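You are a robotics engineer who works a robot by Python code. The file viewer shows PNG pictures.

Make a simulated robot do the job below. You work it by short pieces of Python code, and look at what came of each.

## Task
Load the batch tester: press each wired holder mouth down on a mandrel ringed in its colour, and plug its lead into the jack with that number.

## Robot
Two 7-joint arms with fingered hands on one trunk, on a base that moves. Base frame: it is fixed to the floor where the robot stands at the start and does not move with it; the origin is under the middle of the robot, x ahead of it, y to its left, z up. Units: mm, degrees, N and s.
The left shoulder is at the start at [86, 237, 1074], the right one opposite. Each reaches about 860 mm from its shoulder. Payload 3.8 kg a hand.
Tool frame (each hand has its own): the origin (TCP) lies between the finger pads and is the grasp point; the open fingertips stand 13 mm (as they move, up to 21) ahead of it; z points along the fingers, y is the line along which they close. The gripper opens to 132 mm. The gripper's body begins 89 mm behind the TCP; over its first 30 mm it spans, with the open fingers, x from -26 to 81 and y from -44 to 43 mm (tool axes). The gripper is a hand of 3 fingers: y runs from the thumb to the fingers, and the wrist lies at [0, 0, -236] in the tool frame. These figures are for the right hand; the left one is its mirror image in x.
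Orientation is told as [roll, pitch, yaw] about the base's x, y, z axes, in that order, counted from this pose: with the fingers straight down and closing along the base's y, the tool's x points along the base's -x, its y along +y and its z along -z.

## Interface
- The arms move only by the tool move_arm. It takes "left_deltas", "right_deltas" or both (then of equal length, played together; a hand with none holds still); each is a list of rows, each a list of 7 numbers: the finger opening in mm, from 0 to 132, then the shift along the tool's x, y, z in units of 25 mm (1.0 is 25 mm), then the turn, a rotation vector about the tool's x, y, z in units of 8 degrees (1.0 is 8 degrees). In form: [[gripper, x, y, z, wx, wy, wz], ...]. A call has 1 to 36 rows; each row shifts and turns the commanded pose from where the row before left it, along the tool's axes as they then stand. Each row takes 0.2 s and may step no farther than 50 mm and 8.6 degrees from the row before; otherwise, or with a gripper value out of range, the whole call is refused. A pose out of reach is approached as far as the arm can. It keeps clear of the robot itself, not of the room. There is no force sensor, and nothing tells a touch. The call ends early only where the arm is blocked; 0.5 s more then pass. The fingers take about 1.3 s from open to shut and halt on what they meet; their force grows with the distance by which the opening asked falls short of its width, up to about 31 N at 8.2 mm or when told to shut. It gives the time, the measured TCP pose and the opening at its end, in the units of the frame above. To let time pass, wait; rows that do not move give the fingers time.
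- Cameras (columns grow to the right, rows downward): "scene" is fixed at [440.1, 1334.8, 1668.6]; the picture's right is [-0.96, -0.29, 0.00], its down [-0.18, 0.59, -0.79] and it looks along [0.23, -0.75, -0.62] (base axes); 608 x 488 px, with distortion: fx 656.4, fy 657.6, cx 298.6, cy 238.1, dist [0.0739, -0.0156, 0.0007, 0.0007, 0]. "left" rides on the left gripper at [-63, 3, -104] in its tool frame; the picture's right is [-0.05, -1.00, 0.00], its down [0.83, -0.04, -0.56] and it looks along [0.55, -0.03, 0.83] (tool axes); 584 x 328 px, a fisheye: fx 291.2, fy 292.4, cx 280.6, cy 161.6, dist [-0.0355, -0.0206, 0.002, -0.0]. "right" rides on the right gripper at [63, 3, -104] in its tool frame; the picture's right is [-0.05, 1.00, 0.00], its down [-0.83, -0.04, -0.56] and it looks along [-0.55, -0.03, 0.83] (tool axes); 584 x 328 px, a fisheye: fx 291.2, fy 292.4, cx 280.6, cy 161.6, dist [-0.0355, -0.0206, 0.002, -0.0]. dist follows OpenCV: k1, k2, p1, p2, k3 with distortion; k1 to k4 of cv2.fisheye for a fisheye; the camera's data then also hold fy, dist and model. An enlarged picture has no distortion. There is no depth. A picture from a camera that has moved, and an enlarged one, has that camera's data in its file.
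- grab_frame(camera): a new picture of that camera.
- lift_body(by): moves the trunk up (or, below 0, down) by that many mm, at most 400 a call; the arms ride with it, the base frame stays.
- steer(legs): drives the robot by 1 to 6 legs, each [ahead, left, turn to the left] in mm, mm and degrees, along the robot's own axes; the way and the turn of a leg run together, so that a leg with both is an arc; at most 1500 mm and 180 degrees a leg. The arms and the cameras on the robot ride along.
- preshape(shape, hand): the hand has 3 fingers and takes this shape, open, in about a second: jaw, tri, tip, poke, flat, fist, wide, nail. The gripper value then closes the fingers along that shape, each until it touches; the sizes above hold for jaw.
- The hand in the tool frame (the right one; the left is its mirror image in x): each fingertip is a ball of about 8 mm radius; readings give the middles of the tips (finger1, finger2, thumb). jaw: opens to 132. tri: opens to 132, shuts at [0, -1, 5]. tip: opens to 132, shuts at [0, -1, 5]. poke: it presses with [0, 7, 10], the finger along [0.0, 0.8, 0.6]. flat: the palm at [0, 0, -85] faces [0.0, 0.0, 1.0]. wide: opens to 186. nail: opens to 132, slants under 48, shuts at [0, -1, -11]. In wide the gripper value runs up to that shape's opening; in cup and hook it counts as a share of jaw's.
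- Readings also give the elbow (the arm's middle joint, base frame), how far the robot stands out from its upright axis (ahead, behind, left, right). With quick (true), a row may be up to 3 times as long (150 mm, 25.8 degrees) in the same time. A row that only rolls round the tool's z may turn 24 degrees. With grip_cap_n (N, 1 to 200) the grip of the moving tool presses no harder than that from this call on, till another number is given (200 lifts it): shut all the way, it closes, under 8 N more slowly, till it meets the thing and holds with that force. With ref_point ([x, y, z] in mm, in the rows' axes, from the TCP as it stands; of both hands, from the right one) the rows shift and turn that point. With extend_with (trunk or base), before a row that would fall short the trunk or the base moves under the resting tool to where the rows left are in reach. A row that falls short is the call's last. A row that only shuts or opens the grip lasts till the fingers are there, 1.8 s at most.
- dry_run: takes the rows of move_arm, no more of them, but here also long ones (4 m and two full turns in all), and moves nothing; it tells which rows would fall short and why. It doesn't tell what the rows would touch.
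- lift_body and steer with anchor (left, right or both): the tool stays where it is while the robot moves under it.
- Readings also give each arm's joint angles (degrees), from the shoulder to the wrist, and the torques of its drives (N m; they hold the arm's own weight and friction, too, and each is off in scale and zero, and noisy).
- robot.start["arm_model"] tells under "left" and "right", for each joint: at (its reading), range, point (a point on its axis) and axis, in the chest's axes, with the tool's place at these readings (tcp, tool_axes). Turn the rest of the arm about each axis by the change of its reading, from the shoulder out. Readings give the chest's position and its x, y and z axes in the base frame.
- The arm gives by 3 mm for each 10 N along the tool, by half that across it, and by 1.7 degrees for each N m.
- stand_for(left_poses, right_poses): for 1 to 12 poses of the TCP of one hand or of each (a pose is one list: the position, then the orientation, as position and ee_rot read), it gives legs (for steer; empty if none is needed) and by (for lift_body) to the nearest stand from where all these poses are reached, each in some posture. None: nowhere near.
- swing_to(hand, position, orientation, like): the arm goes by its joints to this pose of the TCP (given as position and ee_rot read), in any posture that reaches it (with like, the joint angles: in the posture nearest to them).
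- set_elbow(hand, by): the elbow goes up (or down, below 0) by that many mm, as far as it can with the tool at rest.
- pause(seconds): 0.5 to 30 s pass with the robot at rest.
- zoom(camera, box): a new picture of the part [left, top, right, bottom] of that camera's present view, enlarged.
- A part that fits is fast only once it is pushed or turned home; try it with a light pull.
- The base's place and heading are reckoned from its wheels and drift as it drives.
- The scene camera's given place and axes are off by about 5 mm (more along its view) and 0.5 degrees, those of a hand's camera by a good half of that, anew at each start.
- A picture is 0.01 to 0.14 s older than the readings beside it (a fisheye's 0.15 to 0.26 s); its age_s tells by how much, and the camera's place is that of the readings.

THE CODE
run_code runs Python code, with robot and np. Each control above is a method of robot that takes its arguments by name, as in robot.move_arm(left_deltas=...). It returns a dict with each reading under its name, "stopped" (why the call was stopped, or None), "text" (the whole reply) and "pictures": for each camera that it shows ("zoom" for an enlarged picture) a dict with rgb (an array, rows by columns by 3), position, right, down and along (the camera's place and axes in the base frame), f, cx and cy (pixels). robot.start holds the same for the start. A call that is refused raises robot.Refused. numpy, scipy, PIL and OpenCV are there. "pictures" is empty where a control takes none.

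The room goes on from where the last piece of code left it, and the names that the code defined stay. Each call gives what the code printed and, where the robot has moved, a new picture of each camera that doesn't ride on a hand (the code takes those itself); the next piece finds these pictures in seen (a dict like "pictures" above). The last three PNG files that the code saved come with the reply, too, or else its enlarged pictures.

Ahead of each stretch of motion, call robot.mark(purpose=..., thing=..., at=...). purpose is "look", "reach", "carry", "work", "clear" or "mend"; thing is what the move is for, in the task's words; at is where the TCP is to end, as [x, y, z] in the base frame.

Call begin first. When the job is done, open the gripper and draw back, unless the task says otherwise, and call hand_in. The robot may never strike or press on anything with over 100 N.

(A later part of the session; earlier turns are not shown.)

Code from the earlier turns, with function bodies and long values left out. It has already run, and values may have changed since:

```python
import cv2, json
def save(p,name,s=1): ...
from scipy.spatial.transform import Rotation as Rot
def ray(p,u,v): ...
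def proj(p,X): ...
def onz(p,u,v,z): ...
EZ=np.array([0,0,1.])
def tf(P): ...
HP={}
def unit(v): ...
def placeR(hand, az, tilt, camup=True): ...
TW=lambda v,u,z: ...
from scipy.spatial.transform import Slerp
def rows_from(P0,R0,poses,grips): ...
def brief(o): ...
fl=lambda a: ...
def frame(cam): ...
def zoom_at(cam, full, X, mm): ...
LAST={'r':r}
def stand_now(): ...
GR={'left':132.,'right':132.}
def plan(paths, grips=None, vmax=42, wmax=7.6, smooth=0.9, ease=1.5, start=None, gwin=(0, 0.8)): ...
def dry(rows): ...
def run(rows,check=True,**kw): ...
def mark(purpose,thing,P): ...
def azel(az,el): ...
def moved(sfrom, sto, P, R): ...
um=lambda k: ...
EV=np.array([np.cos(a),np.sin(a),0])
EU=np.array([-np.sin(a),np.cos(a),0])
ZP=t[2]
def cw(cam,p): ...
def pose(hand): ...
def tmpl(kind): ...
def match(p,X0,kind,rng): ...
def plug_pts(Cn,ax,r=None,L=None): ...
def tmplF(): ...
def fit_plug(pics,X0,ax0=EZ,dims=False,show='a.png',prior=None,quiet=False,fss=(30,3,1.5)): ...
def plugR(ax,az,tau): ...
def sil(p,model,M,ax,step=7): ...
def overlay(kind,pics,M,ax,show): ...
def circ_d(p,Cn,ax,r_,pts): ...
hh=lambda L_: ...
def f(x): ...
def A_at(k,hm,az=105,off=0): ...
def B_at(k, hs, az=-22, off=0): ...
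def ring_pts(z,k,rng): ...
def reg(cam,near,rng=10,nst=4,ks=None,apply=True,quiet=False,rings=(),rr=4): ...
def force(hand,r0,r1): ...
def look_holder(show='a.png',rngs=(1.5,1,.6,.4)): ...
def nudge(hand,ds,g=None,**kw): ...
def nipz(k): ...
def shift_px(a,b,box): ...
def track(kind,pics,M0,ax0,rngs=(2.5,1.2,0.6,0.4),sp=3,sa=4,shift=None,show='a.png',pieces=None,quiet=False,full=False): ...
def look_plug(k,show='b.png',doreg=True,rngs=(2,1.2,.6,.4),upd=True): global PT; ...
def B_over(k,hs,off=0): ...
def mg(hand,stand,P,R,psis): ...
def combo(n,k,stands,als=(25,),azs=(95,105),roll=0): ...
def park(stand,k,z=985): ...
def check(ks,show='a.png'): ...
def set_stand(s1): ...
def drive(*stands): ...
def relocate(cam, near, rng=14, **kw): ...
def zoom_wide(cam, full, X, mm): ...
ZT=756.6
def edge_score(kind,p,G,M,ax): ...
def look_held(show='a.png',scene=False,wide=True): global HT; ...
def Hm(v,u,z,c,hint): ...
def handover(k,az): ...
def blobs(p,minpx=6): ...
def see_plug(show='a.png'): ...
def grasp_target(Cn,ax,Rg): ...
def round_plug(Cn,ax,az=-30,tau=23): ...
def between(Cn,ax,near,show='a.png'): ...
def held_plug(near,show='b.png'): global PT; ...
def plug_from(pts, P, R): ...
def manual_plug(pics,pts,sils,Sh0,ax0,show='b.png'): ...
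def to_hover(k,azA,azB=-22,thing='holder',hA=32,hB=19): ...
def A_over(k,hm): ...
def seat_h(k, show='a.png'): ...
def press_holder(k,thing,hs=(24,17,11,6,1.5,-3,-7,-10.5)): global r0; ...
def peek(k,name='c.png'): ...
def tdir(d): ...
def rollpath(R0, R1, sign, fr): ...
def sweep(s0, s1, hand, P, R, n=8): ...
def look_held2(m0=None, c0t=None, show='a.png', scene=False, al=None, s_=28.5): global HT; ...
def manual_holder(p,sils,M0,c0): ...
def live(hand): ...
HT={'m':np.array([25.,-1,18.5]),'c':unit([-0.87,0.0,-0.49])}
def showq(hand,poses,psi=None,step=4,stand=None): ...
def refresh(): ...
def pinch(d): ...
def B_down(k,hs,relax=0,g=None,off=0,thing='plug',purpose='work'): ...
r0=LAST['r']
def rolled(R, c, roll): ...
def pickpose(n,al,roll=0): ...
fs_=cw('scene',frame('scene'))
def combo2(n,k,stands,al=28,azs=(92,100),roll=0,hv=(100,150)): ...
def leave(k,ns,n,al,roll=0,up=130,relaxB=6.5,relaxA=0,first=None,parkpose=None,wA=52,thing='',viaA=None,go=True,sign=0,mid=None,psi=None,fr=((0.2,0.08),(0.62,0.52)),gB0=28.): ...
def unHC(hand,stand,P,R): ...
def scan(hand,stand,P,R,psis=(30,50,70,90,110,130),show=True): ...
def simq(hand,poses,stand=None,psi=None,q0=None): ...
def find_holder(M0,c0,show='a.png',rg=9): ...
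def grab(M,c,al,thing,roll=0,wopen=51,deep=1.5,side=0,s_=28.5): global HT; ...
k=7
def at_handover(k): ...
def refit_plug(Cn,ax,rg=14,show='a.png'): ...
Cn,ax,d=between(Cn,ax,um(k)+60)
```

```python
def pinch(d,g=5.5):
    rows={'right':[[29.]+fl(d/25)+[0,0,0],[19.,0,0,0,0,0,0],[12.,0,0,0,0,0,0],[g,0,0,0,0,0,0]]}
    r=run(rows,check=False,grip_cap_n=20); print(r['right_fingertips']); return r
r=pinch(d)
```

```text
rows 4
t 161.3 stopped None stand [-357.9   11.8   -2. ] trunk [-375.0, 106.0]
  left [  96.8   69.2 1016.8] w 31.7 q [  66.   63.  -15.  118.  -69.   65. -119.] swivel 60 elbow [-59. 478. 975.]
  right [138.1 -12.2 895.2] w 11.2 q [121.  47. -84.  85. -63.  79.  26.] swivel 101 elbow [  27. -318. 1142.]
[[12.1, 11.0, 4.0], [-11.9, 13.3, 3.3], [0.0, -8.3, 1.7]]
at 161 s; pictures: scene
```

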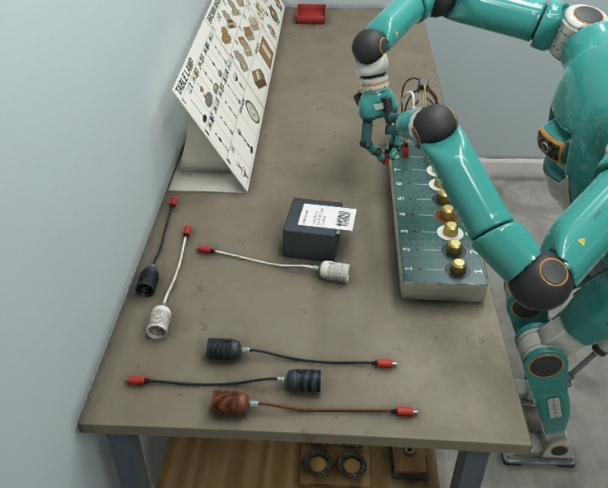

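```python
refresh(); held_plug(um(k)+60)
```

```text
settle left [ 3.3  0.7 -0.3]
  settle right [ 1.1  0.7 -0.2]
plug base [133.3 -10.1 874. ] tilt v,u deg [-0.8 -7.3] n [61, 61] good 97 view shifts [-0.  -0.   0.3 -0.4]
  in tool [ 2.7  3.3 20.8] [-0.196, 0.126, -0.972] [87, 53, 94] tips above shoulder [15.4 21.1 17.6]
at 161 s; pictures: b.png
```

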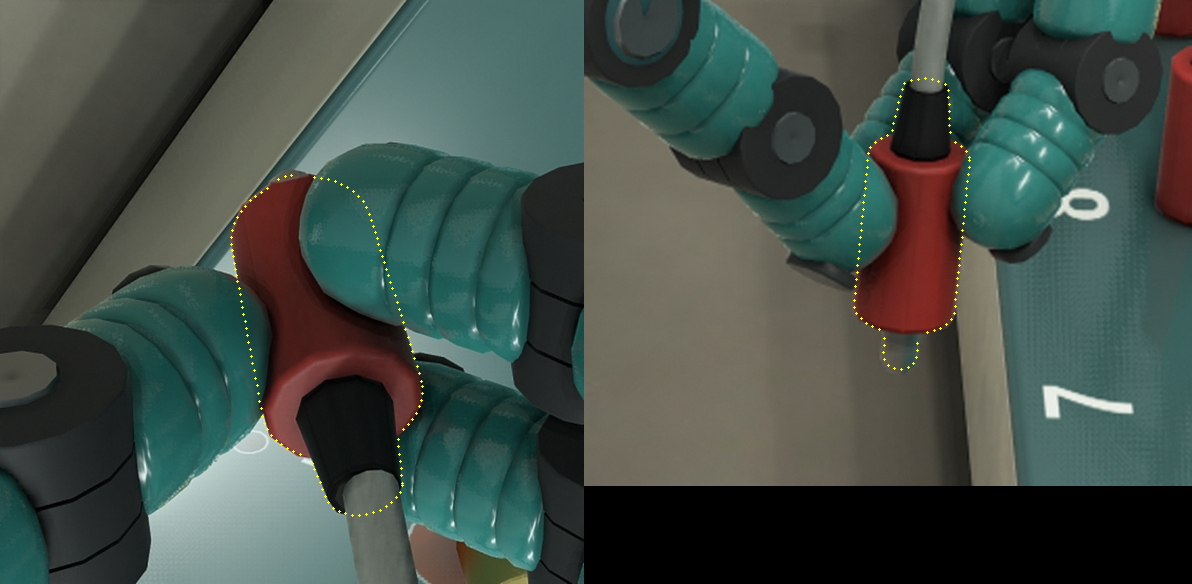

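```python
r=to_hover(7,95,-24,'white holder and its plug to station 7',hA=33,hB=20); print(r['right_fingertips'])
```

```text
[  67.   44.  -46.  133. -120.   52.  -88.    1.  -37.  391.  891.] [ 117.   52.  -85.  101.  -72.   87.    4.    1.   18. -351. 1125.]
rows 11
t 164.0 stopped None stand [-357.9   11.8   -2. ] trunk [-375.0, 106.0]
  left [ -0.3 -89.  873. ] w 31.7 q [  64.   42.  -45.  132. -120.   54.  -90.] swivel 57 elbow [-47. 383. 882.]
  right [ 76.8 -85.8 850.6] w 8.2 q [118.  52. -87. 101. -71.  86.   4.] swivel 103 elbow [  14. -350. 1133.]
[[11.5, 8.5, 4.5], [-12.3, 13.1, 5.0], [0.0, -8.6, 2.9]]
at 164 s; pictures: scene
```

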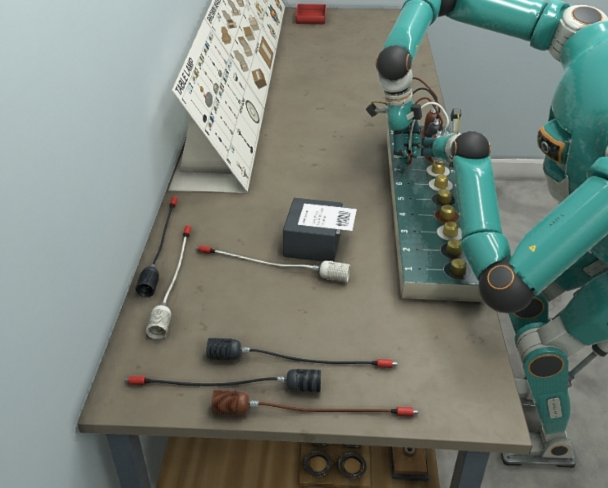

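```python
def at_hover(k):
    global fs_
    refresh(); reg('scene',um(k),rng=3,nst=3); fs_=cw('scene',frame('scene'))
    ks=[j for j in (k,k-1,k-2,k+1) if 1<=j<=10][:3]
    reg('left',um(max(k-1,1)),rng=5,rings=tuple(ks)); M,c=look_held(wide=False,scene=0.3); print('  MOUTH off',tf(M)-[0,um(k),ZP])
    return look_plug(k,rngs=(3,2,1.2,.6,.4))
Sh,ax=at_hover(7)
```

```text
settle left [1.9 0.4 0.6]
  settle right [-1.   0.7  0.5]
scene marks J7 N7 F7 J6 N6 F6 F8 rings [] shift(v,u,z) [ 1.3 -0.8  0.9] total rot [0.08, -0.02, -0.05] rms 0.04
left marks F6 F7 N9 F9 N10 F10 rings [(7, 25, 0.13), (6, 31, 0.1)] shift(v,u,z) [-0.8 -2.4  0. ] total rot [-0.18, -0.03, 0.68] rms 0.1
holder base [ -0.6 -96.2 839.6] tilt v,u deg [-0.7  2.5] n [110, 73] good 135 view shifts [ 0.  -0.  -0.4  0.5]
  in tool [27.3 -3.  20.9] [-0.849, 0.03, -0.528] [1.78, 1.53, 1.78, 1.77, 1.78, 1.77, 1.43]
  MOUTH off [-0.6 -6.2 29.7]
right marks J7 J6 F8 J5 rings [] shift(v,u,z) [ 1.  -0.4 -0.7] total rot [-0.13, 0.09, 0.46] rms 0.03
plug base [ 72.1 -90.2 828.8] tilt v,u deg [ 1.7 -1.2] n [62, 60] good 105 view shifts [ 0.   0.  -0.1  0. ]
  in tool [ 1.8  3.6 22.2] [-0.164, 0.133, -0.977] TIP off v,u,h [-2.14, -0.01, 10.16]
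at 164 s; pictures: a.png, b.png
```

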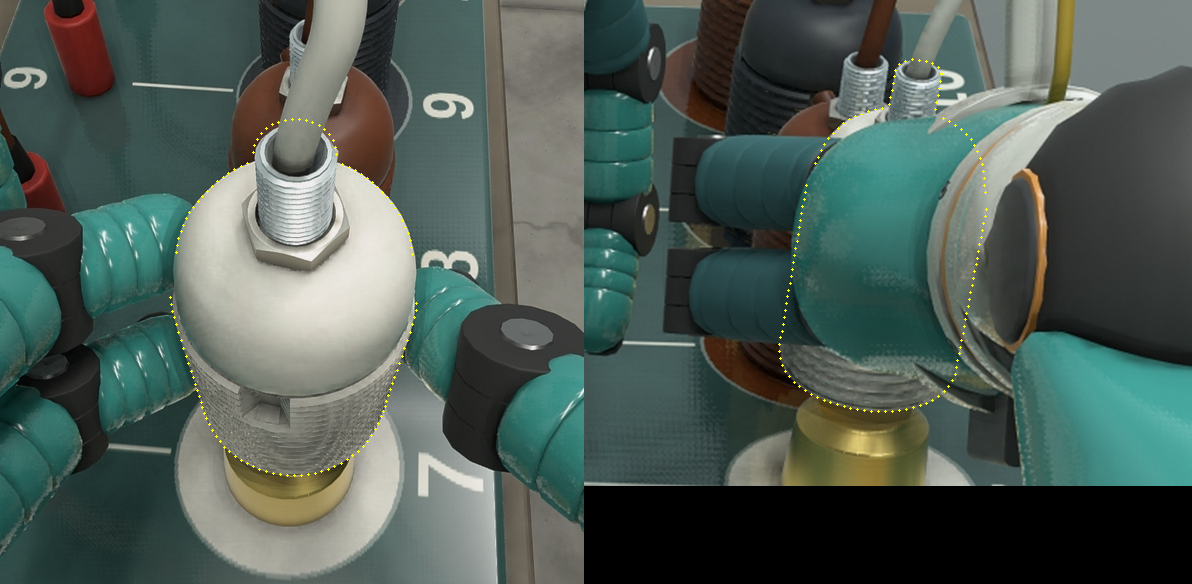

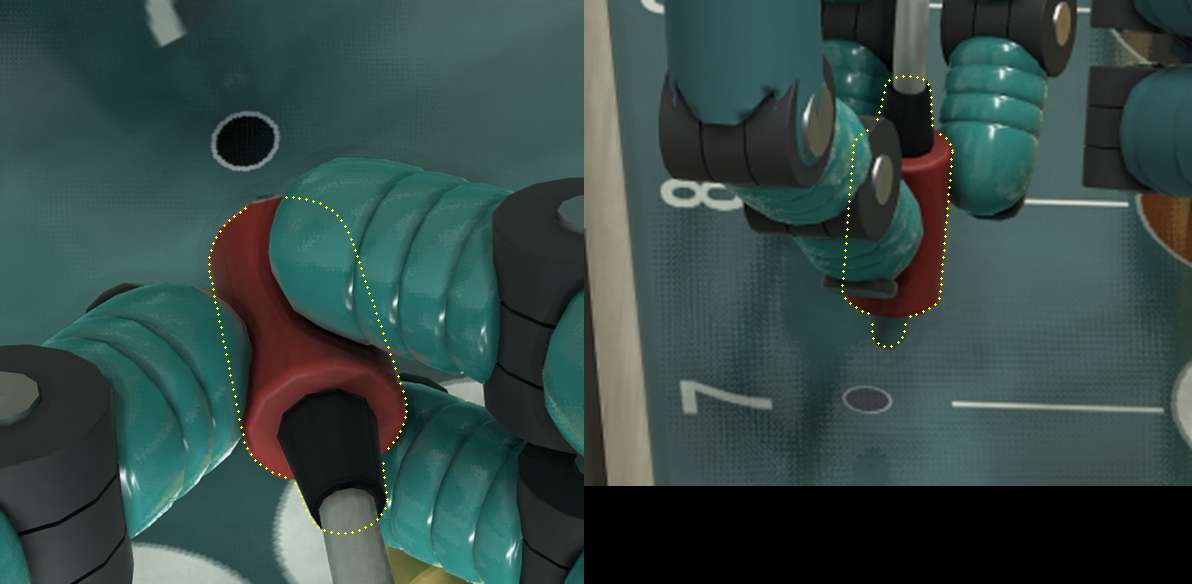

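```python
def press_holder(k,thing,hs=(29,23,17,11,6,1.5,-3,-7,-10.5),hB=14):
    global r0
    r0=LAST['r']; P,R=pose('left'); n=len(hs); rows={'left':rows_from(P,R,[A_over(k,h_) for h_ in hs],[0]*n)}
    if hB:
        Pr,Rr_=pose('right'); Pt,Rt=B_over(k,hB); sl=Slerp([0,1],Rot.from_matrix([Rr_,Rt])); fs=np.clip(np.arange(1,n+1)/5,0,1)
        rows['right']=rows_from(Pr,Rr_,[(Pr+(Pt-Pr)*f_,sl(f_).as_matrix()) for f_ in fs],[GR['right']]*n)
    mark('work',thing,A_over(k,0)[0]); r=run(rows)
    if r is None: return
    P,R=pose('left'); print('  mouth by hand',tf(P+R@HT['m'])-[0,um(k),ZP],'force',force('left',r0,r)[0],'seat height by scene',seat_h(k)); return r
r=press_holder(7,'white holder on mandrel 7')
```

```text
rows 9
t 166.3 stopped None stand [-357.9   11.8   -2. ] trunk [-375.0, 106.0]
  left [ -0.3 -86.6 842.9] w 31.0 q [  62.   42.  -47.  130. -121.   52.  -93.] swivel 57 elbow [-53. 391. 872.]
  right [ 76.9 -86.  846. ] w 6.1 q [118.  52. -87. 102. -73.  85.   6.] swivel 103 elbow [  17. -347. 1131.]
  mouth by hand [-1.9 -0.3 -1.3] force [ -1.    1.3 -12.7] seat height by scene -0.5
at 167 s; pictures: scene, a.png
```

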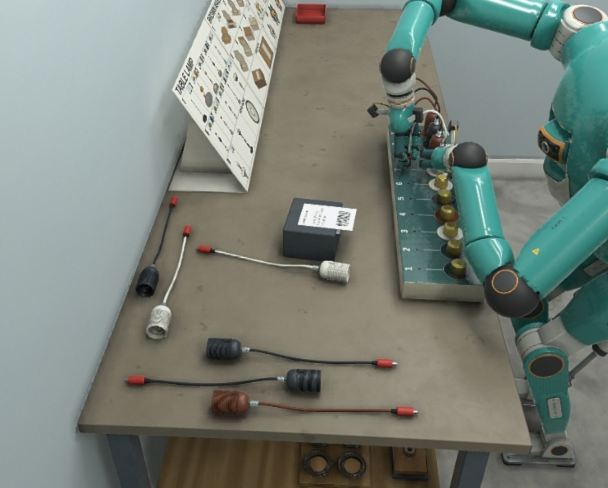

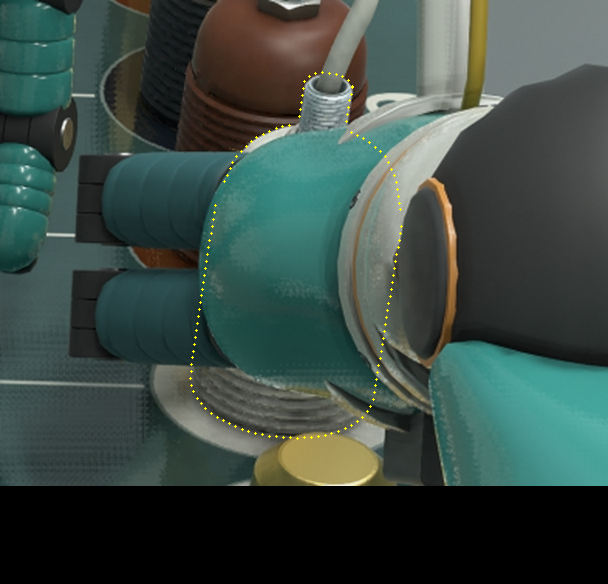

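```python
def seat_view(k,show='a.png'):
    refresh(); ks=[j for j in (k,k-1,k-2,k+1) if 1<=j<=10][:3]; reg('left',um(max(k-1,1)),rng=5,rings=tuple(ks)); fl_=cw('left',frame('left'))
    pics=[cw('left',zoom_at('left',fl_,TW(0,um(k),ZP+36),48)),cw('scene',zoom_at('scene',fs_,TW(0,um(k),ZP+36),52))]
    M,c=track('holder',pics,TW(0,um(k),ZP),EZ,rngs=(2,1.2,.6,.4),shift=[0.05,0.2],show=None); overlay('holder',pics,TW(0,um(k),ZP-0.3),EZ,show); print('  MOUTH off',tf(M)-[0,um(k),ZP])
seat_view(7); Sh,ax=look_plug(k)
```

```text
settle left [ 1.4 -0.2  1.7]
  settle right [ 1.6  0.8 -0.7]
left marks F6 N8 F8 N9 N10 F10 rings [(7, 16, 0.17), (6, 33, 0.09)] shift(v,u,z) [ 0.3 -0.4 -2.4] total rot [-0.2, -0.03, 0.74] rms 0.08
holder base [  0.1 -90.7 809.6] tilt v,u deg [-0.2  1.5] n [88, 69] good 105 view shifts [ 0.   0.  -0.1 -0.1]
  MOUTH off [ 0.1 -0.7 -0.3]
right marks J6 F8 J5 F9 rings [] shift(v,u,z) [-1.1  0.5 -0.1] total rot [-0.34, -0.02, 0.42] rms 0.05
plug base [ 72.1 -90.8 821.9] tilt v,u deg [3.8 4.2] n [69, 46] good 93 view shifts [-0.  0. -0. -0.]
  in tool [ 1.1  4.3 24. ] [-0.124, 0.04, -0.991] TIP off v,u,h [-2.44, -1.45, 3.38]
at 172 s; pictures: a.png, b.png
```

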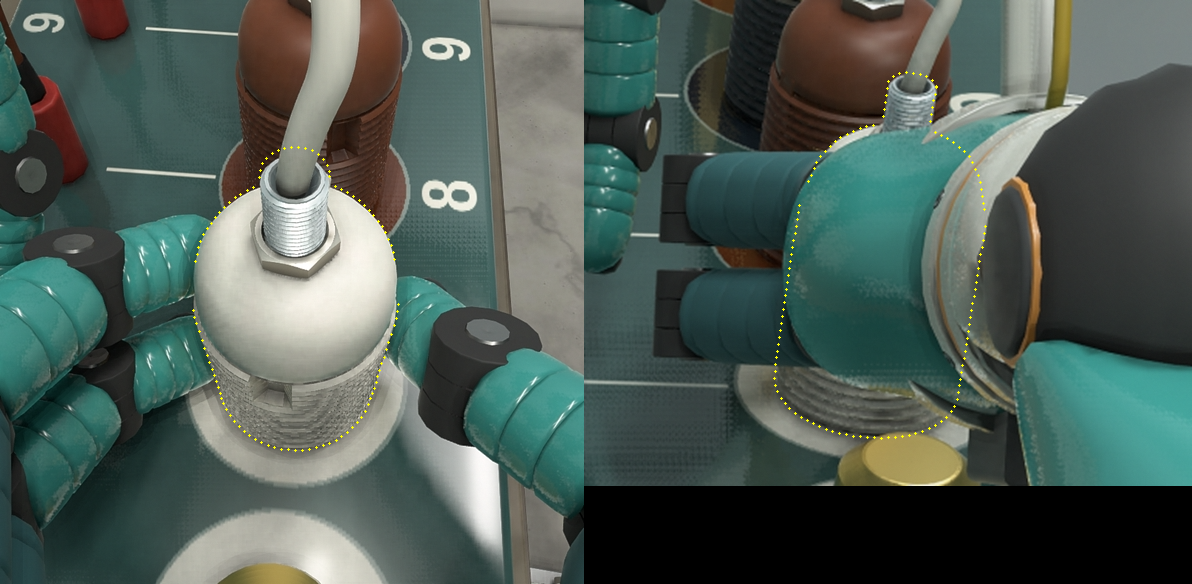

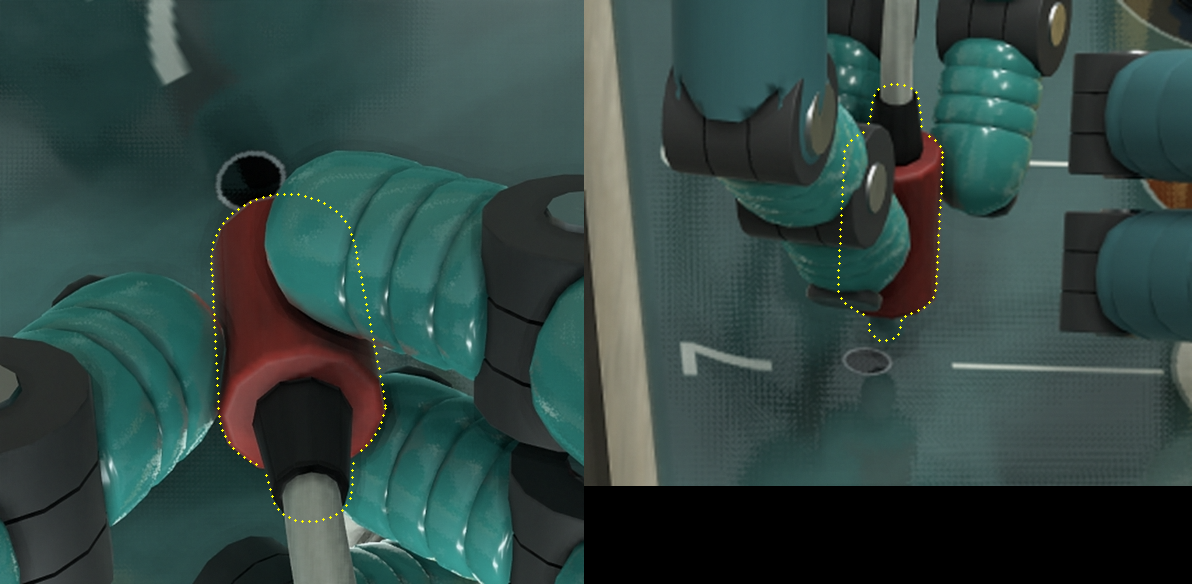

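```python
r0=LAST['r']; r=B_down(k,(12.2,11,8,5),relax=7.0,thing='plug into jack 7',off=EV*0.3+EU*0.1); print(force('right',r0,r)[0])
```

```text
rows 4
t 173.3 stopped None stand [-357.9   11.8   -2. ] trunk [-375.0, 106.0]
  left [ -1.7 -87.9 840.7] w 31.0 q [  62.   42.  -47.  130. -121.   53.  -92.] swivel 58 elbow [-54. 390. 874.]
  right [ 77.4 -86.9 839.3] w 3.5 q [116.  56. -86. 108. -77.  80.   7.] swivel 102 elbow [   9. -368. 1131.]
[-1.5 -0.2 -2.1]
at 173 s; pictures: scene
```

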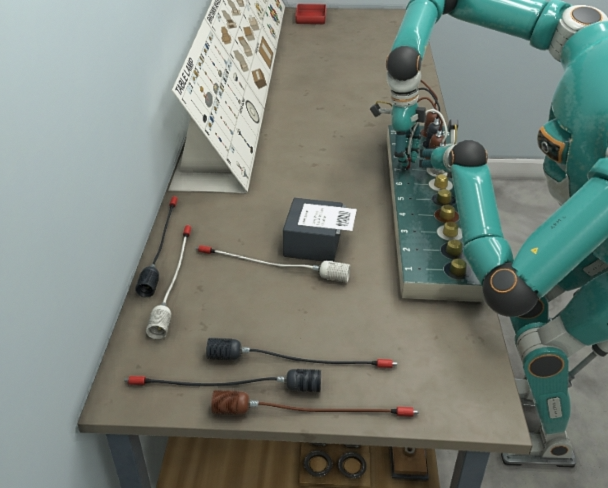

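```python
refresh(); Sh,ax=look_plug(k); peek(k)
```

```text
settle left [3.4 0.4 1.7]
  settle right [ 1.6 -0.4 -0.4]
right marks J6 F8 F9 J4 N4 rings [] shift(v,u,z) [-0.9  1.2  1.4] total rot [-0.26, 0.02, 0.4] rms 0.08
plug base [ 74.2 -89.9 817.1] tilt v,u deg [ 0.6 -0.1] n [67, 51] good 101 view shifts [ 0.   0.  -0.1 -0. ]
  in tool [ 0.9  4.2 23.5] [-0.115, 0.038, -0.993] TIP off v,u,h [0.13, 0.13, -1.48]
at 173 s; pictures: b.png, c.png
```

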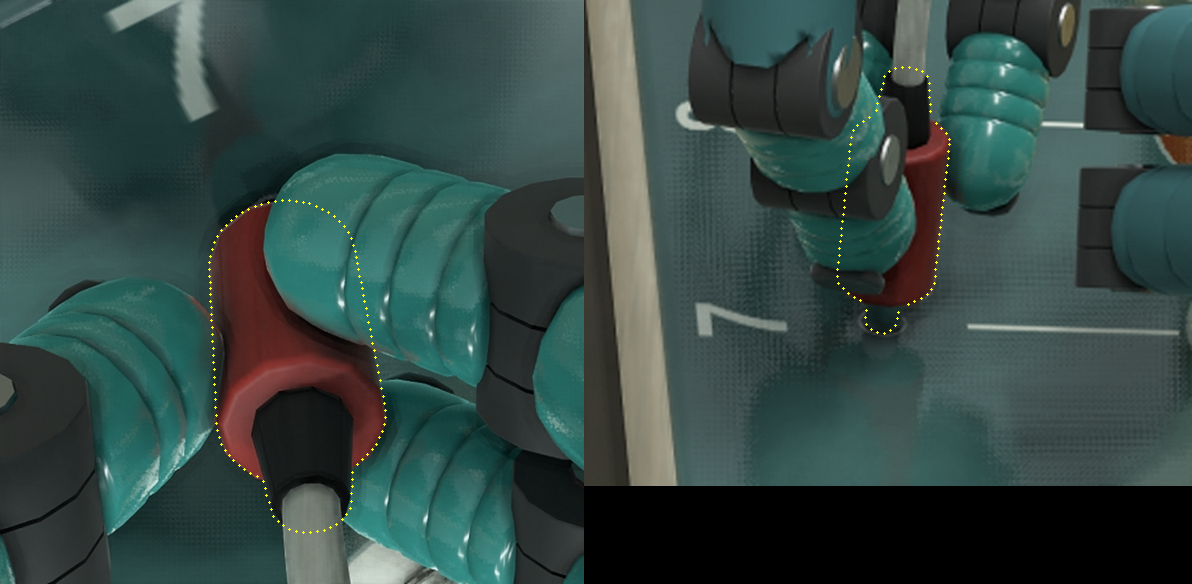

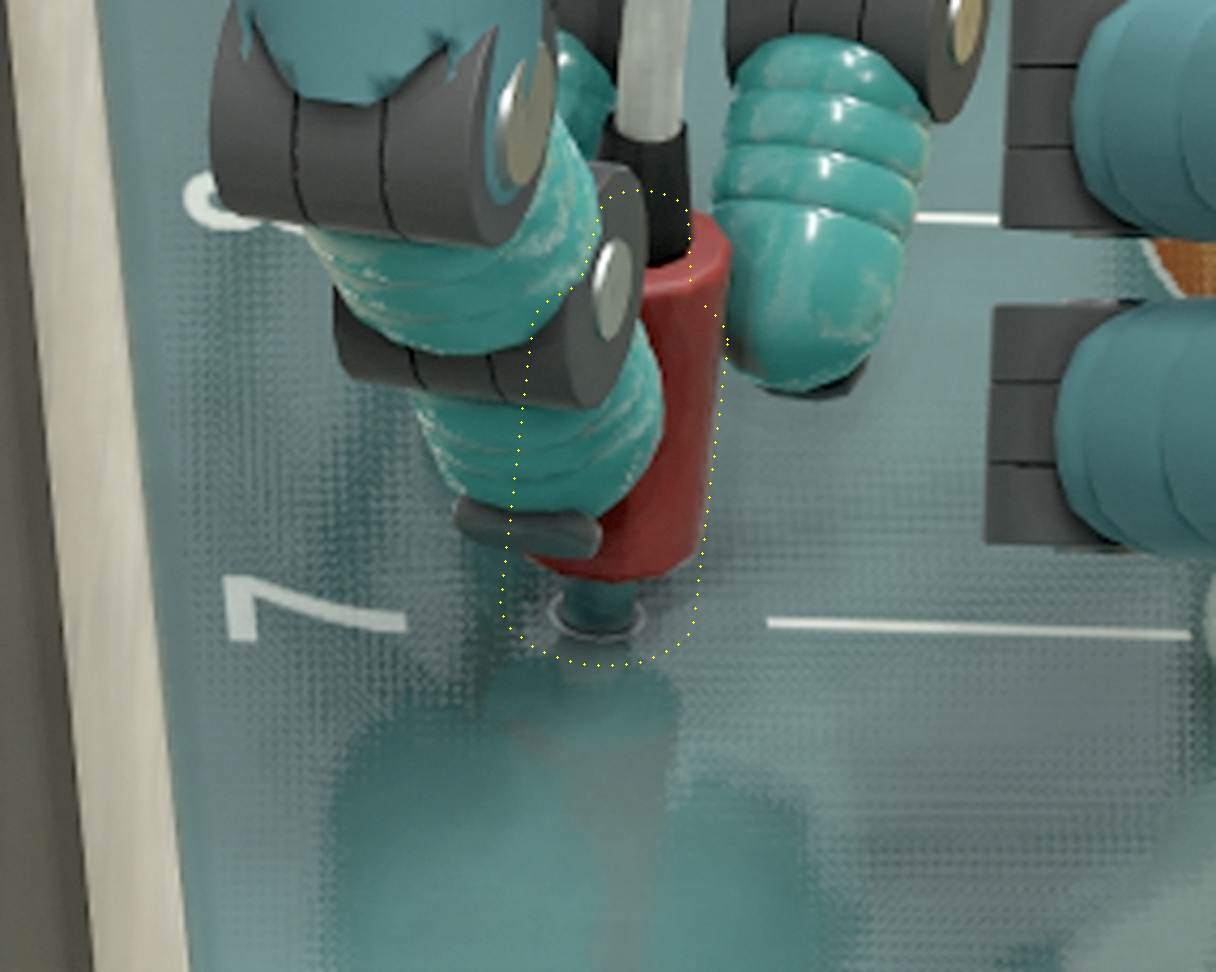

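```python
def push_plug(k,depth=14.0,g=1.5,n=5,lat=0):
    P,R=pose('right'); mark('work',f'plug into jack {k}',P-EZ*7.5)
    r=run({'right':[[g,0,0,0,0,0,0]]+[[g]+fl(R.T@(-EZ*depth+lat)/n/25)+[0,0,0]]*n},check=False); print('force',force('right',r0,r)[0],r['right_fingertips']); peek(k); return r
r=push_plug(7)
```

```text
rows 6
t 174.9 stopped None stand [-357.9   11.8   -2. ] trunk [-375.0, 106.0]
  left [ -1.8 -87.8 840.8] w 30.9 q [  63.   43.  -47.  131. -121.   53.  -92.] swivel 58 elbow [-48. 390. 875.]
  right [ 77.2 -82.8 831.3] w 2.0 q [118.  55. -89. 107. -76.  78.   6.] swivel 104 elbow [  10. -364. 1130.]
force [  2.5  -0.1 -10. ] [[12.1, -0.5, 0.8], [-11.8, 13.0, 6.0], [-0.2, -6.1, 3.0]]
at 175 s; pictures: scene, c.png
```

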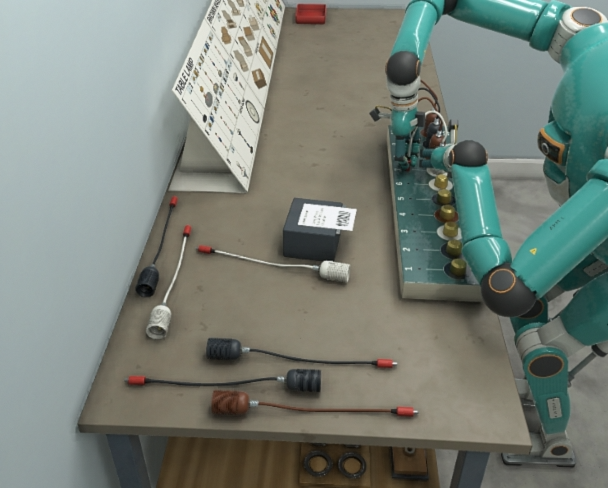

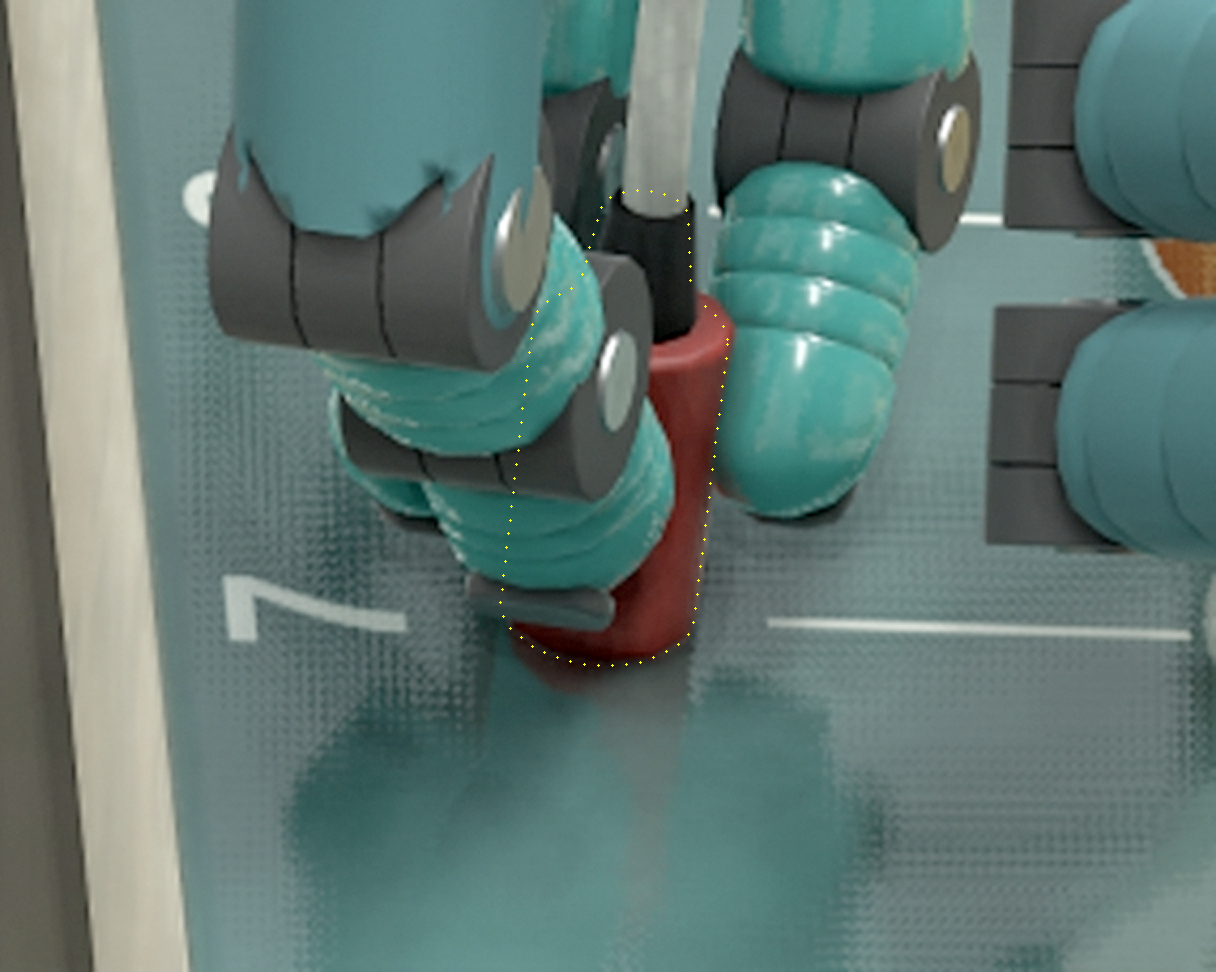

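```python
p=cw('left',frame('left')); P,R=pose('left')
def totool(uv,x):
    d=ray(p,*uv); d=d[1] if isinstance(d,tuple) else d; o=R.T@(p['position']-P); d=R.T@d; return o+d*(x-o[0])/d[0]
for nm,uv,x in (('thumb k1',(388,156),-10),('thumb k2',(453,206),-11),('f1 k1',(153,119),-22),('f1 k2',(98,167),-23),('thumb tip',(354,148),0),('f1 tip',(203,118),-12)): print(nm,totool(uv,x))
fs_=cw('scene',frame('scene')); z=cw('scene',zoom_at('scene',fs_,TW(290,200,790),150)); im=z['rgb'].copy()
for v_,u_ in ((226,75),(226,193),(350,193),(350,75)):
    for z_ in (ZT,833): q=proj(z,TW(v_,u_,z_)); cv2.circle(im,(int(q[0]),int(q[1])),2,(255,255,0),-1)
save(im,'b.png',2)
B,N,Pp=HP['w2']; c0=unit((N-B)*[1,1,0]); zs=cw('scene',zoom_at('scene',fs_,N-c0*38,70))
M,c=track('holder',[zs],N-c0*74,c0,rngs=(3,2,1,.6),sp=2); print(tf(M),tf(N-c0*74),np.round(tdir(c),3).tolist(),np.round(tdir(c0),3).tolist())
```

```text
thumb k1 [-10.  -40.4 -14.2]
thumb k2 [-11.  -55.  -44.3]
f1 k1 [-22.   47.1 -14.5]
f1 k2 [-23.   52.4 -46.5]
thumb tip [  0.  -33.2   7.6]
f1 tip [-12.   33.9   7.4]
holder base [212.2 255.2 777. ] tilt v,u deg [ 56.1 -11.6] n [108] good 67 view shifts [ 0. -0.]
[212.2 255.2 777. ] [212.9 257.2 775.9] [0.979, -0.202, -0.001] [0.966, -0.257, 0.0]
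at 175 s; pictures: b.png, a.png
```

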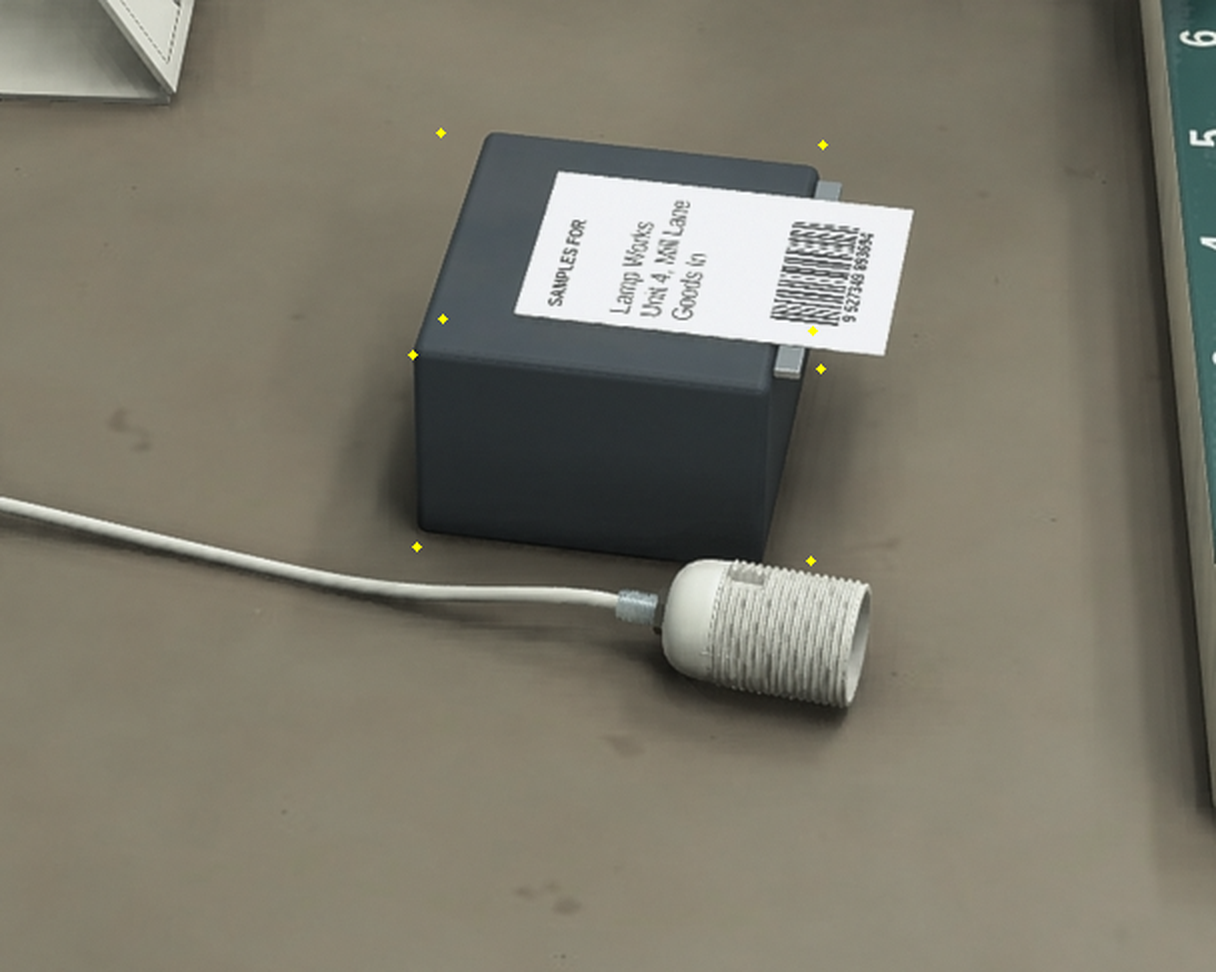

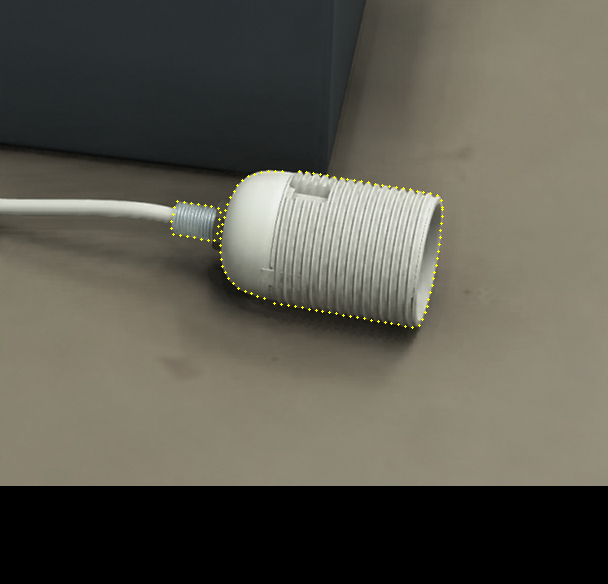

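```python
bc=[tf(onz(z,u_/2,v_/2,zz)) for u_,v_,zz in ((421,530,ZT),(764,562,ZT),(417,352,833),(770,390,833),(488,132,833),(818,168,833),(886,354,834),(913,211,834))]; print(np.round(bc))
Mw=M-unit(M-fs_['position'])*(775.8-M[2])/(-unit(M-fs_['position'])[2]); cW=unit(c*[1,1,0]); print(tf(Mw)); HP['w2']=(Mw+cW*28,Mw+cW*74,HP['w2'][2])
def hand_pts(P,R,w=50,sx=1):
    out=[]
    for x_,sg in ((0,-1),(-12,1),(12,1)):
        ch=[(x_,sg*(w/2+8),5,8),(x_,sg*(w*0.36+25.5),-14,11.5),(x_,sg*(w*0.15+46.5),-45,12.5),(x_,sg*32,-89,13)]
        for a,b in zip(ch[:-1],ch[1:]):
            for f_ in np.linspace(0,1,5): q=np.array(a)*(1-f_)+np.array(b)*f_; out.append(np.r_[tf(P+R@q[:3]),q[3] if f_ in(0,1) else min(q[3],10)])
    return np.array(out)
def box_d(Q):
    o=bc[3][:2]; e1=unit(bc[2][:2]-o); e2=np.array([e1[1],-e1[0]]); a=(Q[:,:2]-o)@e1; b=(Q[:,:2]-o)@e2
    return (np.linalg.norm(np.stack([np.maximum(np.maximum(-a,a-112),0),np.maximum(np.maximum(-b,b-112),0),np.maximum(Q[:,2]-833,0)],1),axis=1)-Q[:,3]).min()
for al in (18,22,28):
    for roll in (0,-6,-10,-14):
        P_,R_=pickpose('w2',al,roll); Q=hand_pts(P_,R_,47); print(al,roll,'box',round(min(box_d(hand_pts(P_-R_[:,2]*d_,R_,47)) for d_ in (0,15,30,50)),1),'table',round((Q[:,2]-Q[:,3]).min()-ZT,1))
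```

```text
[[349. 185. 757.]
 [241. 194. 757.]
 [349. 191. 833.]
 [241. 204. 833.]
 [335.  73. 833.]
 [227.  88. 833.]
 [206. 185. 834.]
 [197. 111. 834.]]
[212.2 253.9 775.8]
18 0 box -12.5 table 7.5
18 -6 box -12.5 table 4.2
18 -10 box -12.5 table 2.1
18 -14 box -9.6 table -0.0
22 0 box -12.5 table 6.7
22 -6 box -12.5 table 3.4
22 -10 box -12.5 table 1.3
22 -14 box -10.7 table -0.8
28 0 box -12.5 table 5.6
28 -6 box -12.5 table 2.3
28 -10 box -12.5 table 0.2
28 -14 box -11.8 table -1.9
at 175 s; pictures: none, as the robot has not moved
```

```python
def box_d(Q):
    o=np.array([240.,196.]); e1=unit(np.array([349.,187.])-o); e2=np.array([e1[1],-e1[0]]); a=(Q[:,:2]-o)@e1; b=(Q[:,:2]-o)@e2
    return (np.linalg.norm(np.stack([np.maximum(np.maximum(-a,a-112),0),np.maximum(np.maximum(-b,b-115),0),np.maximum(Q[:,2]-831,0)],1),axis=1)-Q[:,3]).min()
nW=np.cross(EZ,cW)
for w_ in (60,70,80,90,100):
    for roll in (0,-5,-9):
        P_,R_=pickpose('w2',22,roll); off=w_/2-19.2-4; P_=P_+nW*off; Q=hand_pts(P_,R_,w_); print(w_,roll,'off',round(off,1),'box',round(min(box_d(hand_pts(P_-R_[:,2]*d_,R_,w_)) for d_ in (0,15,30,50)),1),'closed',round(box_d(hand_pts(P_,R_,35)),1),'table',round((Q[:,2]-Q[:,3]).min()-ZT,1))
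P_,R_=pickpose('w2',22,-4); P_=P_+nW*22
for st in [(-290,250,-40),(-300,250,-40),(-310,300,-40),(-310,200,-30),(-320,150,-20),(-300,150,-20),(-300,100,-10),(-320,60,-10),(-320,350,-50),(-330,250,-35)]:
    print(st,brief(scan('left',st,P_,R_,psis=(50,70,90,110))),'| pre',mg('left',st,P_+EZ*110,R_,(70,90,110)),'| place',mg('left',st,TW(0,um(6),ZP+30),placeR('left',92,65),(60,80)))
```

```text
60 0 off 6.8 box -11.2 closed -7.5 table 6.7
60 -5 off 6.8 box -7.0 closed -3.2 table 3.4
60 -9 off 6.8 box -3.3 closed 0.4 table 0.8
70 0 off 11.8 box -7.7 closed -2.5 table 6.7
70 -5 off 11.8 box -3.5 closed 1.7 table 3.0
70 -9 off 11.8 box 0.2 closed 5.3 table 0.0
80 0 off 16.8 box -4.2 closed 2.5 table 6.7
80 -5 off 16.8 box 0.0 closed 6.7 table 2.5
80 -9 off 16.8 box 3.7 closed 10.3 table -0.7
90 0 off 21.8 box -0.8 closed 7.4 table 6.7
90 -5 off 21.8 box 3.5 closed 11.6 table 2.1
90 -9 off 21.8 box 7.2 closed 15.3 table -1.5
100 0 off 26.8 box 2.7 closed 12.4 table 6.7
100 -5 off 26.8 box 6.9 closed 16.6 table 1.7
100 -9 off 26.8 box 8.6 closed 20.2 table -2.3
(-290, 250, -40) 50:-10[99,-100,125,-32] 70:5[100,-87,109,-30] 90:21[100,-76,93,-33] 110:37[101,-64,77,-38] | pre [-1, 13, 28] | place [-9, -13]
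(-300, 250, -40) 50:-10[97,-101,125,-34] 70:5[97,-88,109,-32] 90:20[98,-76,94,-34] 110:36[99,-64,78,-40] | pre [-2, 12, 28] | place [-7, -15]
(-310, 300, -40) 50:-7[91,-102,122,-32] 70:6[91,-88,108,-31] 90:21[92,-75,93,-33] 110:36[92,-62,78,-38] | pre [0, 13, 27] | place [-4, -12]
(-310, 200, -30) 50:-10[89,-104,125,-42] 70:3[89,-90,111,-40] 90:18[90,-77,96,-42] 110:33[91,-64,81,-47] | pre [-3, 10, 24] | place [0, -11]
(-320, 150, -20) 50:-10[78,-109,125,-53] 70:2[78,-93,112,-50] 90:16[79,-78,98,-51] 110:29[79,-64,85,-55] | pre [-5, 7, 20] | place [3, -2]
(-300, 150, -20) 50:-10[84,-107,125,-49] 70:2[84,-91,112,-46] 90:17[85,-78,97,-47] 110:31[85,-64,83,-52] | pre [-5, 9, 22] | place [1, -7]
(-300, 100, -10) 50:-10[74,-112,125,-59] 70:2[74,-94,112,-55] 90:14[75,-79,100,-56] 110:27[75,-64,87,-60] | pre [-6, 6, 18] | place [2, 2]
(-320, 60, -10) 50:-10[68,-115,125,-67] 70:1[68,-97,113,-63] 90:13[69,-81,101,-64] 110:24[69,-66,90,-67] | pre [-7, 4, 15] | place [2, 1]
(-320, 350, -50) 50:-7[92,-101,122,-29] 70:7[92,-87,107,-28] 90:22[92,-75,92,-30] 110:37[94,-62,77,-36] | pre [0, 14, 28] | place [-6, -12]
(-330, 250, -35) 50:-8[85,-105,123,-41] 70:4[85,-90,110,-39] 90:19[86,-76,95,-40] 110:33[86,-63,81,-45] | pre [-2, 11, 24] | place [1, -9]
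at 175 s; pictures: none, as the robot has not moved
```

```python
def placecheck(k,stands,al=24,azs=(97,105),hv=(100,150)):
    for stand in stands:
        s_=f"{stand}"
        for az in azs: s_+=f" | az{az} place {mg('left',stand,TW(0,um(k),ZP+30),placeR('left',az,87-al),(60,80))} elbow {np.round(scan('left',stand,TW(0,um(k),ZP+30),placeR('left',az,87-al),(60,))[0][4]).astype(int).tolist()} hand {mg('left',stand,TW(hv[0],um(k)+hv[1],ZP+205),placeR('left',az,87-al),(60,80))}"
        print(s_,'| B',mg('right',stand,TW(74,um(k),ZP+22),placeR('right',-22,5,False),(90,105)),mg('right',stand,TW(hv[0]+72,um(k)+hv[1]-52,ZP+80),placeR('right',-30,20,False),(90,105)))
placecheck(6,[(-420,140,15),(-410,170,8),(-400,200,3),(-400,170,0),(-410,150,-5),(-420,170,-10)],al=22)
def leave(k,ns,n,al,roll=0,up=130,relaxB=6.5,relaxA=0,first=None,parkpose=None,wA=52,thing='',viaA=None,go=True,sign=0,mid=None,psi=None,fr=((0.2,0.08),(0.62,0.52)),gB0=28.,xB=0,preW=None):
    sn=stand_now(); P,R=pose('right'); Pl,Rl=pose('left'); gB=GR['right']; first=np.zeros(3) if first is None else first
    rows={'right':[[gB]+fl(R.T@first/25)+[0,0,0],[gB]+fl(R.T@EZ*relaxB/25)+[0,0,0],[16.,xB/25,0,0,0,0,0],[gB0,0,0,0,0,0,0]],
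          'left':[[0.]+fl(Rl.T@EZ*relaxA/25)+[0,0,0],[0.,0,0,0,0,0,0],[44.,0,0,0,0,0,0],[52.,0,0,0,0,0,0]]}
    if not first.any() and not relaxA: rows={h_:v[1:] for h_,v in rows.items()}
    g0=dict(GR); GR.update(left=52.,right=gB0)
    if preW is not None: pre=moved(ns,sn,*preW)
    elif n: Pk,Rk=pickpose(n,al,roll); pre=moved(ns,sn,Pk+EZ*up,Rk)
    else: pre=viaA
    Bp=parkpose or (TW(150,um(k)+10,1000),placeR('right',-32,18,False))
    Rs,ph=rollpath(Rl,pre[1],sign,fr); P2=Pl-Rl[:,2]*110+EU*50+EZ*35; Pm=(P2+pre[0])/2+EZ*25 if mid is None else mid
    Wl=[(Pl-Rl[:,2]*55,Rl),(P2,Rs[0]),(Pm,Rs[1]),pre]; B3=TW(150,um(k)-10,995) if parkpose else Bp[0]
    Wr=[(P+azel(-12,0)*28+EZ*28,R),(P+azel(-8,0)*62+EZ*85,R),(B3,Slerp([0,1],Rot.from_matrix([R,Bp[1]]))(0.7 if parkpose else 1).as_matrix()),Bp]
    rows2,poses=plan({'left':Wl,'right':Wr},{'left':wA,'right':42},gwin=(0.3,0.9)); GR.update(g0)
    print('pre',tf(pre[0]),'roll',round(ph),len(rows2['left']))
    rows={h_:rows[h_]+rows2[h_] for h_ in rows}
    if not go:
        showq('left',poses['left'],psi); showq('right',poses['right'],None,8); print('dry',dry(rows)); print(sweep(sn,ns,'left',*poses['left'][-1],n=4)); print(sweep(sn,ns,'right',*poses['right'][-1],n=4)[:,3:]); return rows,poses
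    mark('clear',thing,pre[0]); return run(rows)
ns=(-312,170,-25); Pk,Rk=pickpose('w2',22,-5); Pk=Pk+nW*24
LV=dict(k=7,ns=ns,n='w2',al=22,preW=(Pk-Rk[:,2]*72+nW*4,Rk),sign=0,wA=94,first=-EZ*2,relaxB=8,xB=2,thing='white holder and its plug at station 7')
rows,poses=leave(go=False,psi=85,**LV)
```

```text
(-420, 140, 15) | az97 place [41, 46] elbow [-132, 454, 899] hand [47, 39] | az105 place [38, 32] elbow [-136, 457, 894] hand [47, 46] | B [25, 26] [18, 27]
(-410, 170, 8) | az97 place [41, 41] elbow [-92, 466, 894] hand [45, 45] | az105 place [26, 17] elbow [-95, 465, 890] hand [38, 38] | B [25, 30] [17, 25]
(-400, 200, 3) | az97 place [36, 29] elbow [-59, 472, 892] hand [39, 38] | az105 place [18, 8] elbow [-61, 468, 889] hand [32, 32] | B [24, 32] [16, 23]
(-400, 170, 0) | az97 place [32, 27] elbow [-57, 470, 886] hand [34, 34] | az105 place [18, 7] elbow [-58, 467, 882] hand [28, 27] | B [25, 35] [16, 23]
(-410, 150, -5) | az97 place [26, 26] elbow [-58, 469, 881] hand [31, 31] | az105 place [18, 6] elbow [-59, 465, 878] hand [25, 24] | B [25, 37] [13, 18]
(-420, 170, -10) | az97 place [26, 22] elbow [-45, 469, 881] hand [29, 29] | az105 place [15, 3] elbow [-46, 464, 878] hand [23, 22] | B [24, 36] [-99, -99]
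pre [141.1 339.  846.9] roll -110 20
0 [86, 57, -72, 134, -127, 32, -72, 1, -1, 418, 993] [-3, -76, 848]
4 [77, 80, -42, 138, -75, 49, -95, 1, -78, 510, 1056] [-4, 55, 926]
8 [77, 84, -38, 125, -62, 69, -86, 1, -91, 520, 1074] [36, 140, 923]
12 [81, 82, -43, 108, -62, 87, -72, 1, -80, 512, 1075] [78, 220, 904]
16 [84, 78, -48, 93, -70, 100, -56, 1, -60, 498, 1064] [118, 296, 868]
19 [86, 73, -52, 80, -76, 107, -49, 1, -41, 481, 1055] [141, 339, 847]
0 [119, 55, -89, 106, -75, 79, 5, 1, 11, -365, 1134] [84, -84, 838]
8 [130, 54, -87, 83, -58, 92, -7, 1, 6, -342, 1189] [145, -85, 966]
16 [132, 53, -88, 76, -52, 95, -7, 1, 5, -334, 1200] [150, -80, 1000]
19 [132, 53, -88, 76, -52, 95, -7, 1, 5, -334, 1200] [150, -80, 1000]
dry True
[[-358.   12.   -2.  141.  339.  847.]
 [-352.   53.   -8.  177.  328.  847.]
 [-343.   93.  -13.  211.  314.  847.]
 [-329.  132.  -19.  244.  297.  847.]
 [-312.  170.  -25.  275.  276.  847.]]
[[ 150.  -80. 1000.]
 [ 144.  -89. 1000.]
 [ 136.  -98. 1000.]
 [ 128. -106. 1000.]
 [ 119. -113. 1000.]]
at 175 s; pictures: scene
```

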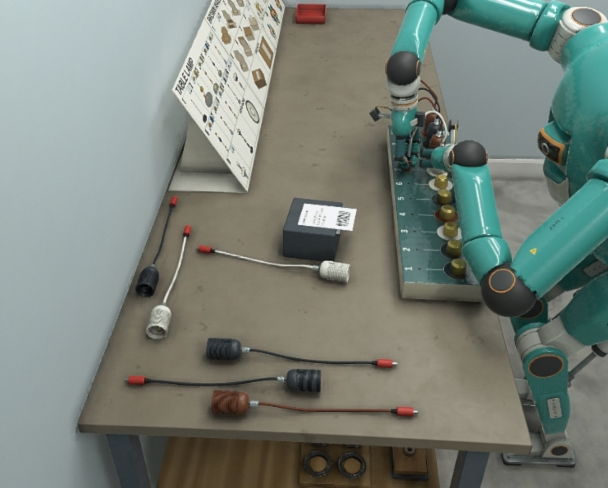

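```python
r=leave(**LV)
check([7,8])
```

```text
pre [141.1 339.  846.9] roll -110 20
rows 24
t 181.0 stopped None stand [-357.9   11.8   -2. ] trunk [-375.0, 106.0]
  left [141.1 341.9 846.1] w 92.0 q [ 87.  74. -53.  79. -76. 106. -50.] swivel 86 elbow [ -42.  483. 1058.]
  right [151.8 -81.2 998.8] w 41.0 q [129.  52. -81.  76. -56.  98.  -5.] swivel 99 elbow [   7. -336. 1185.]
at 181 s; pictures: scene, a.png
```

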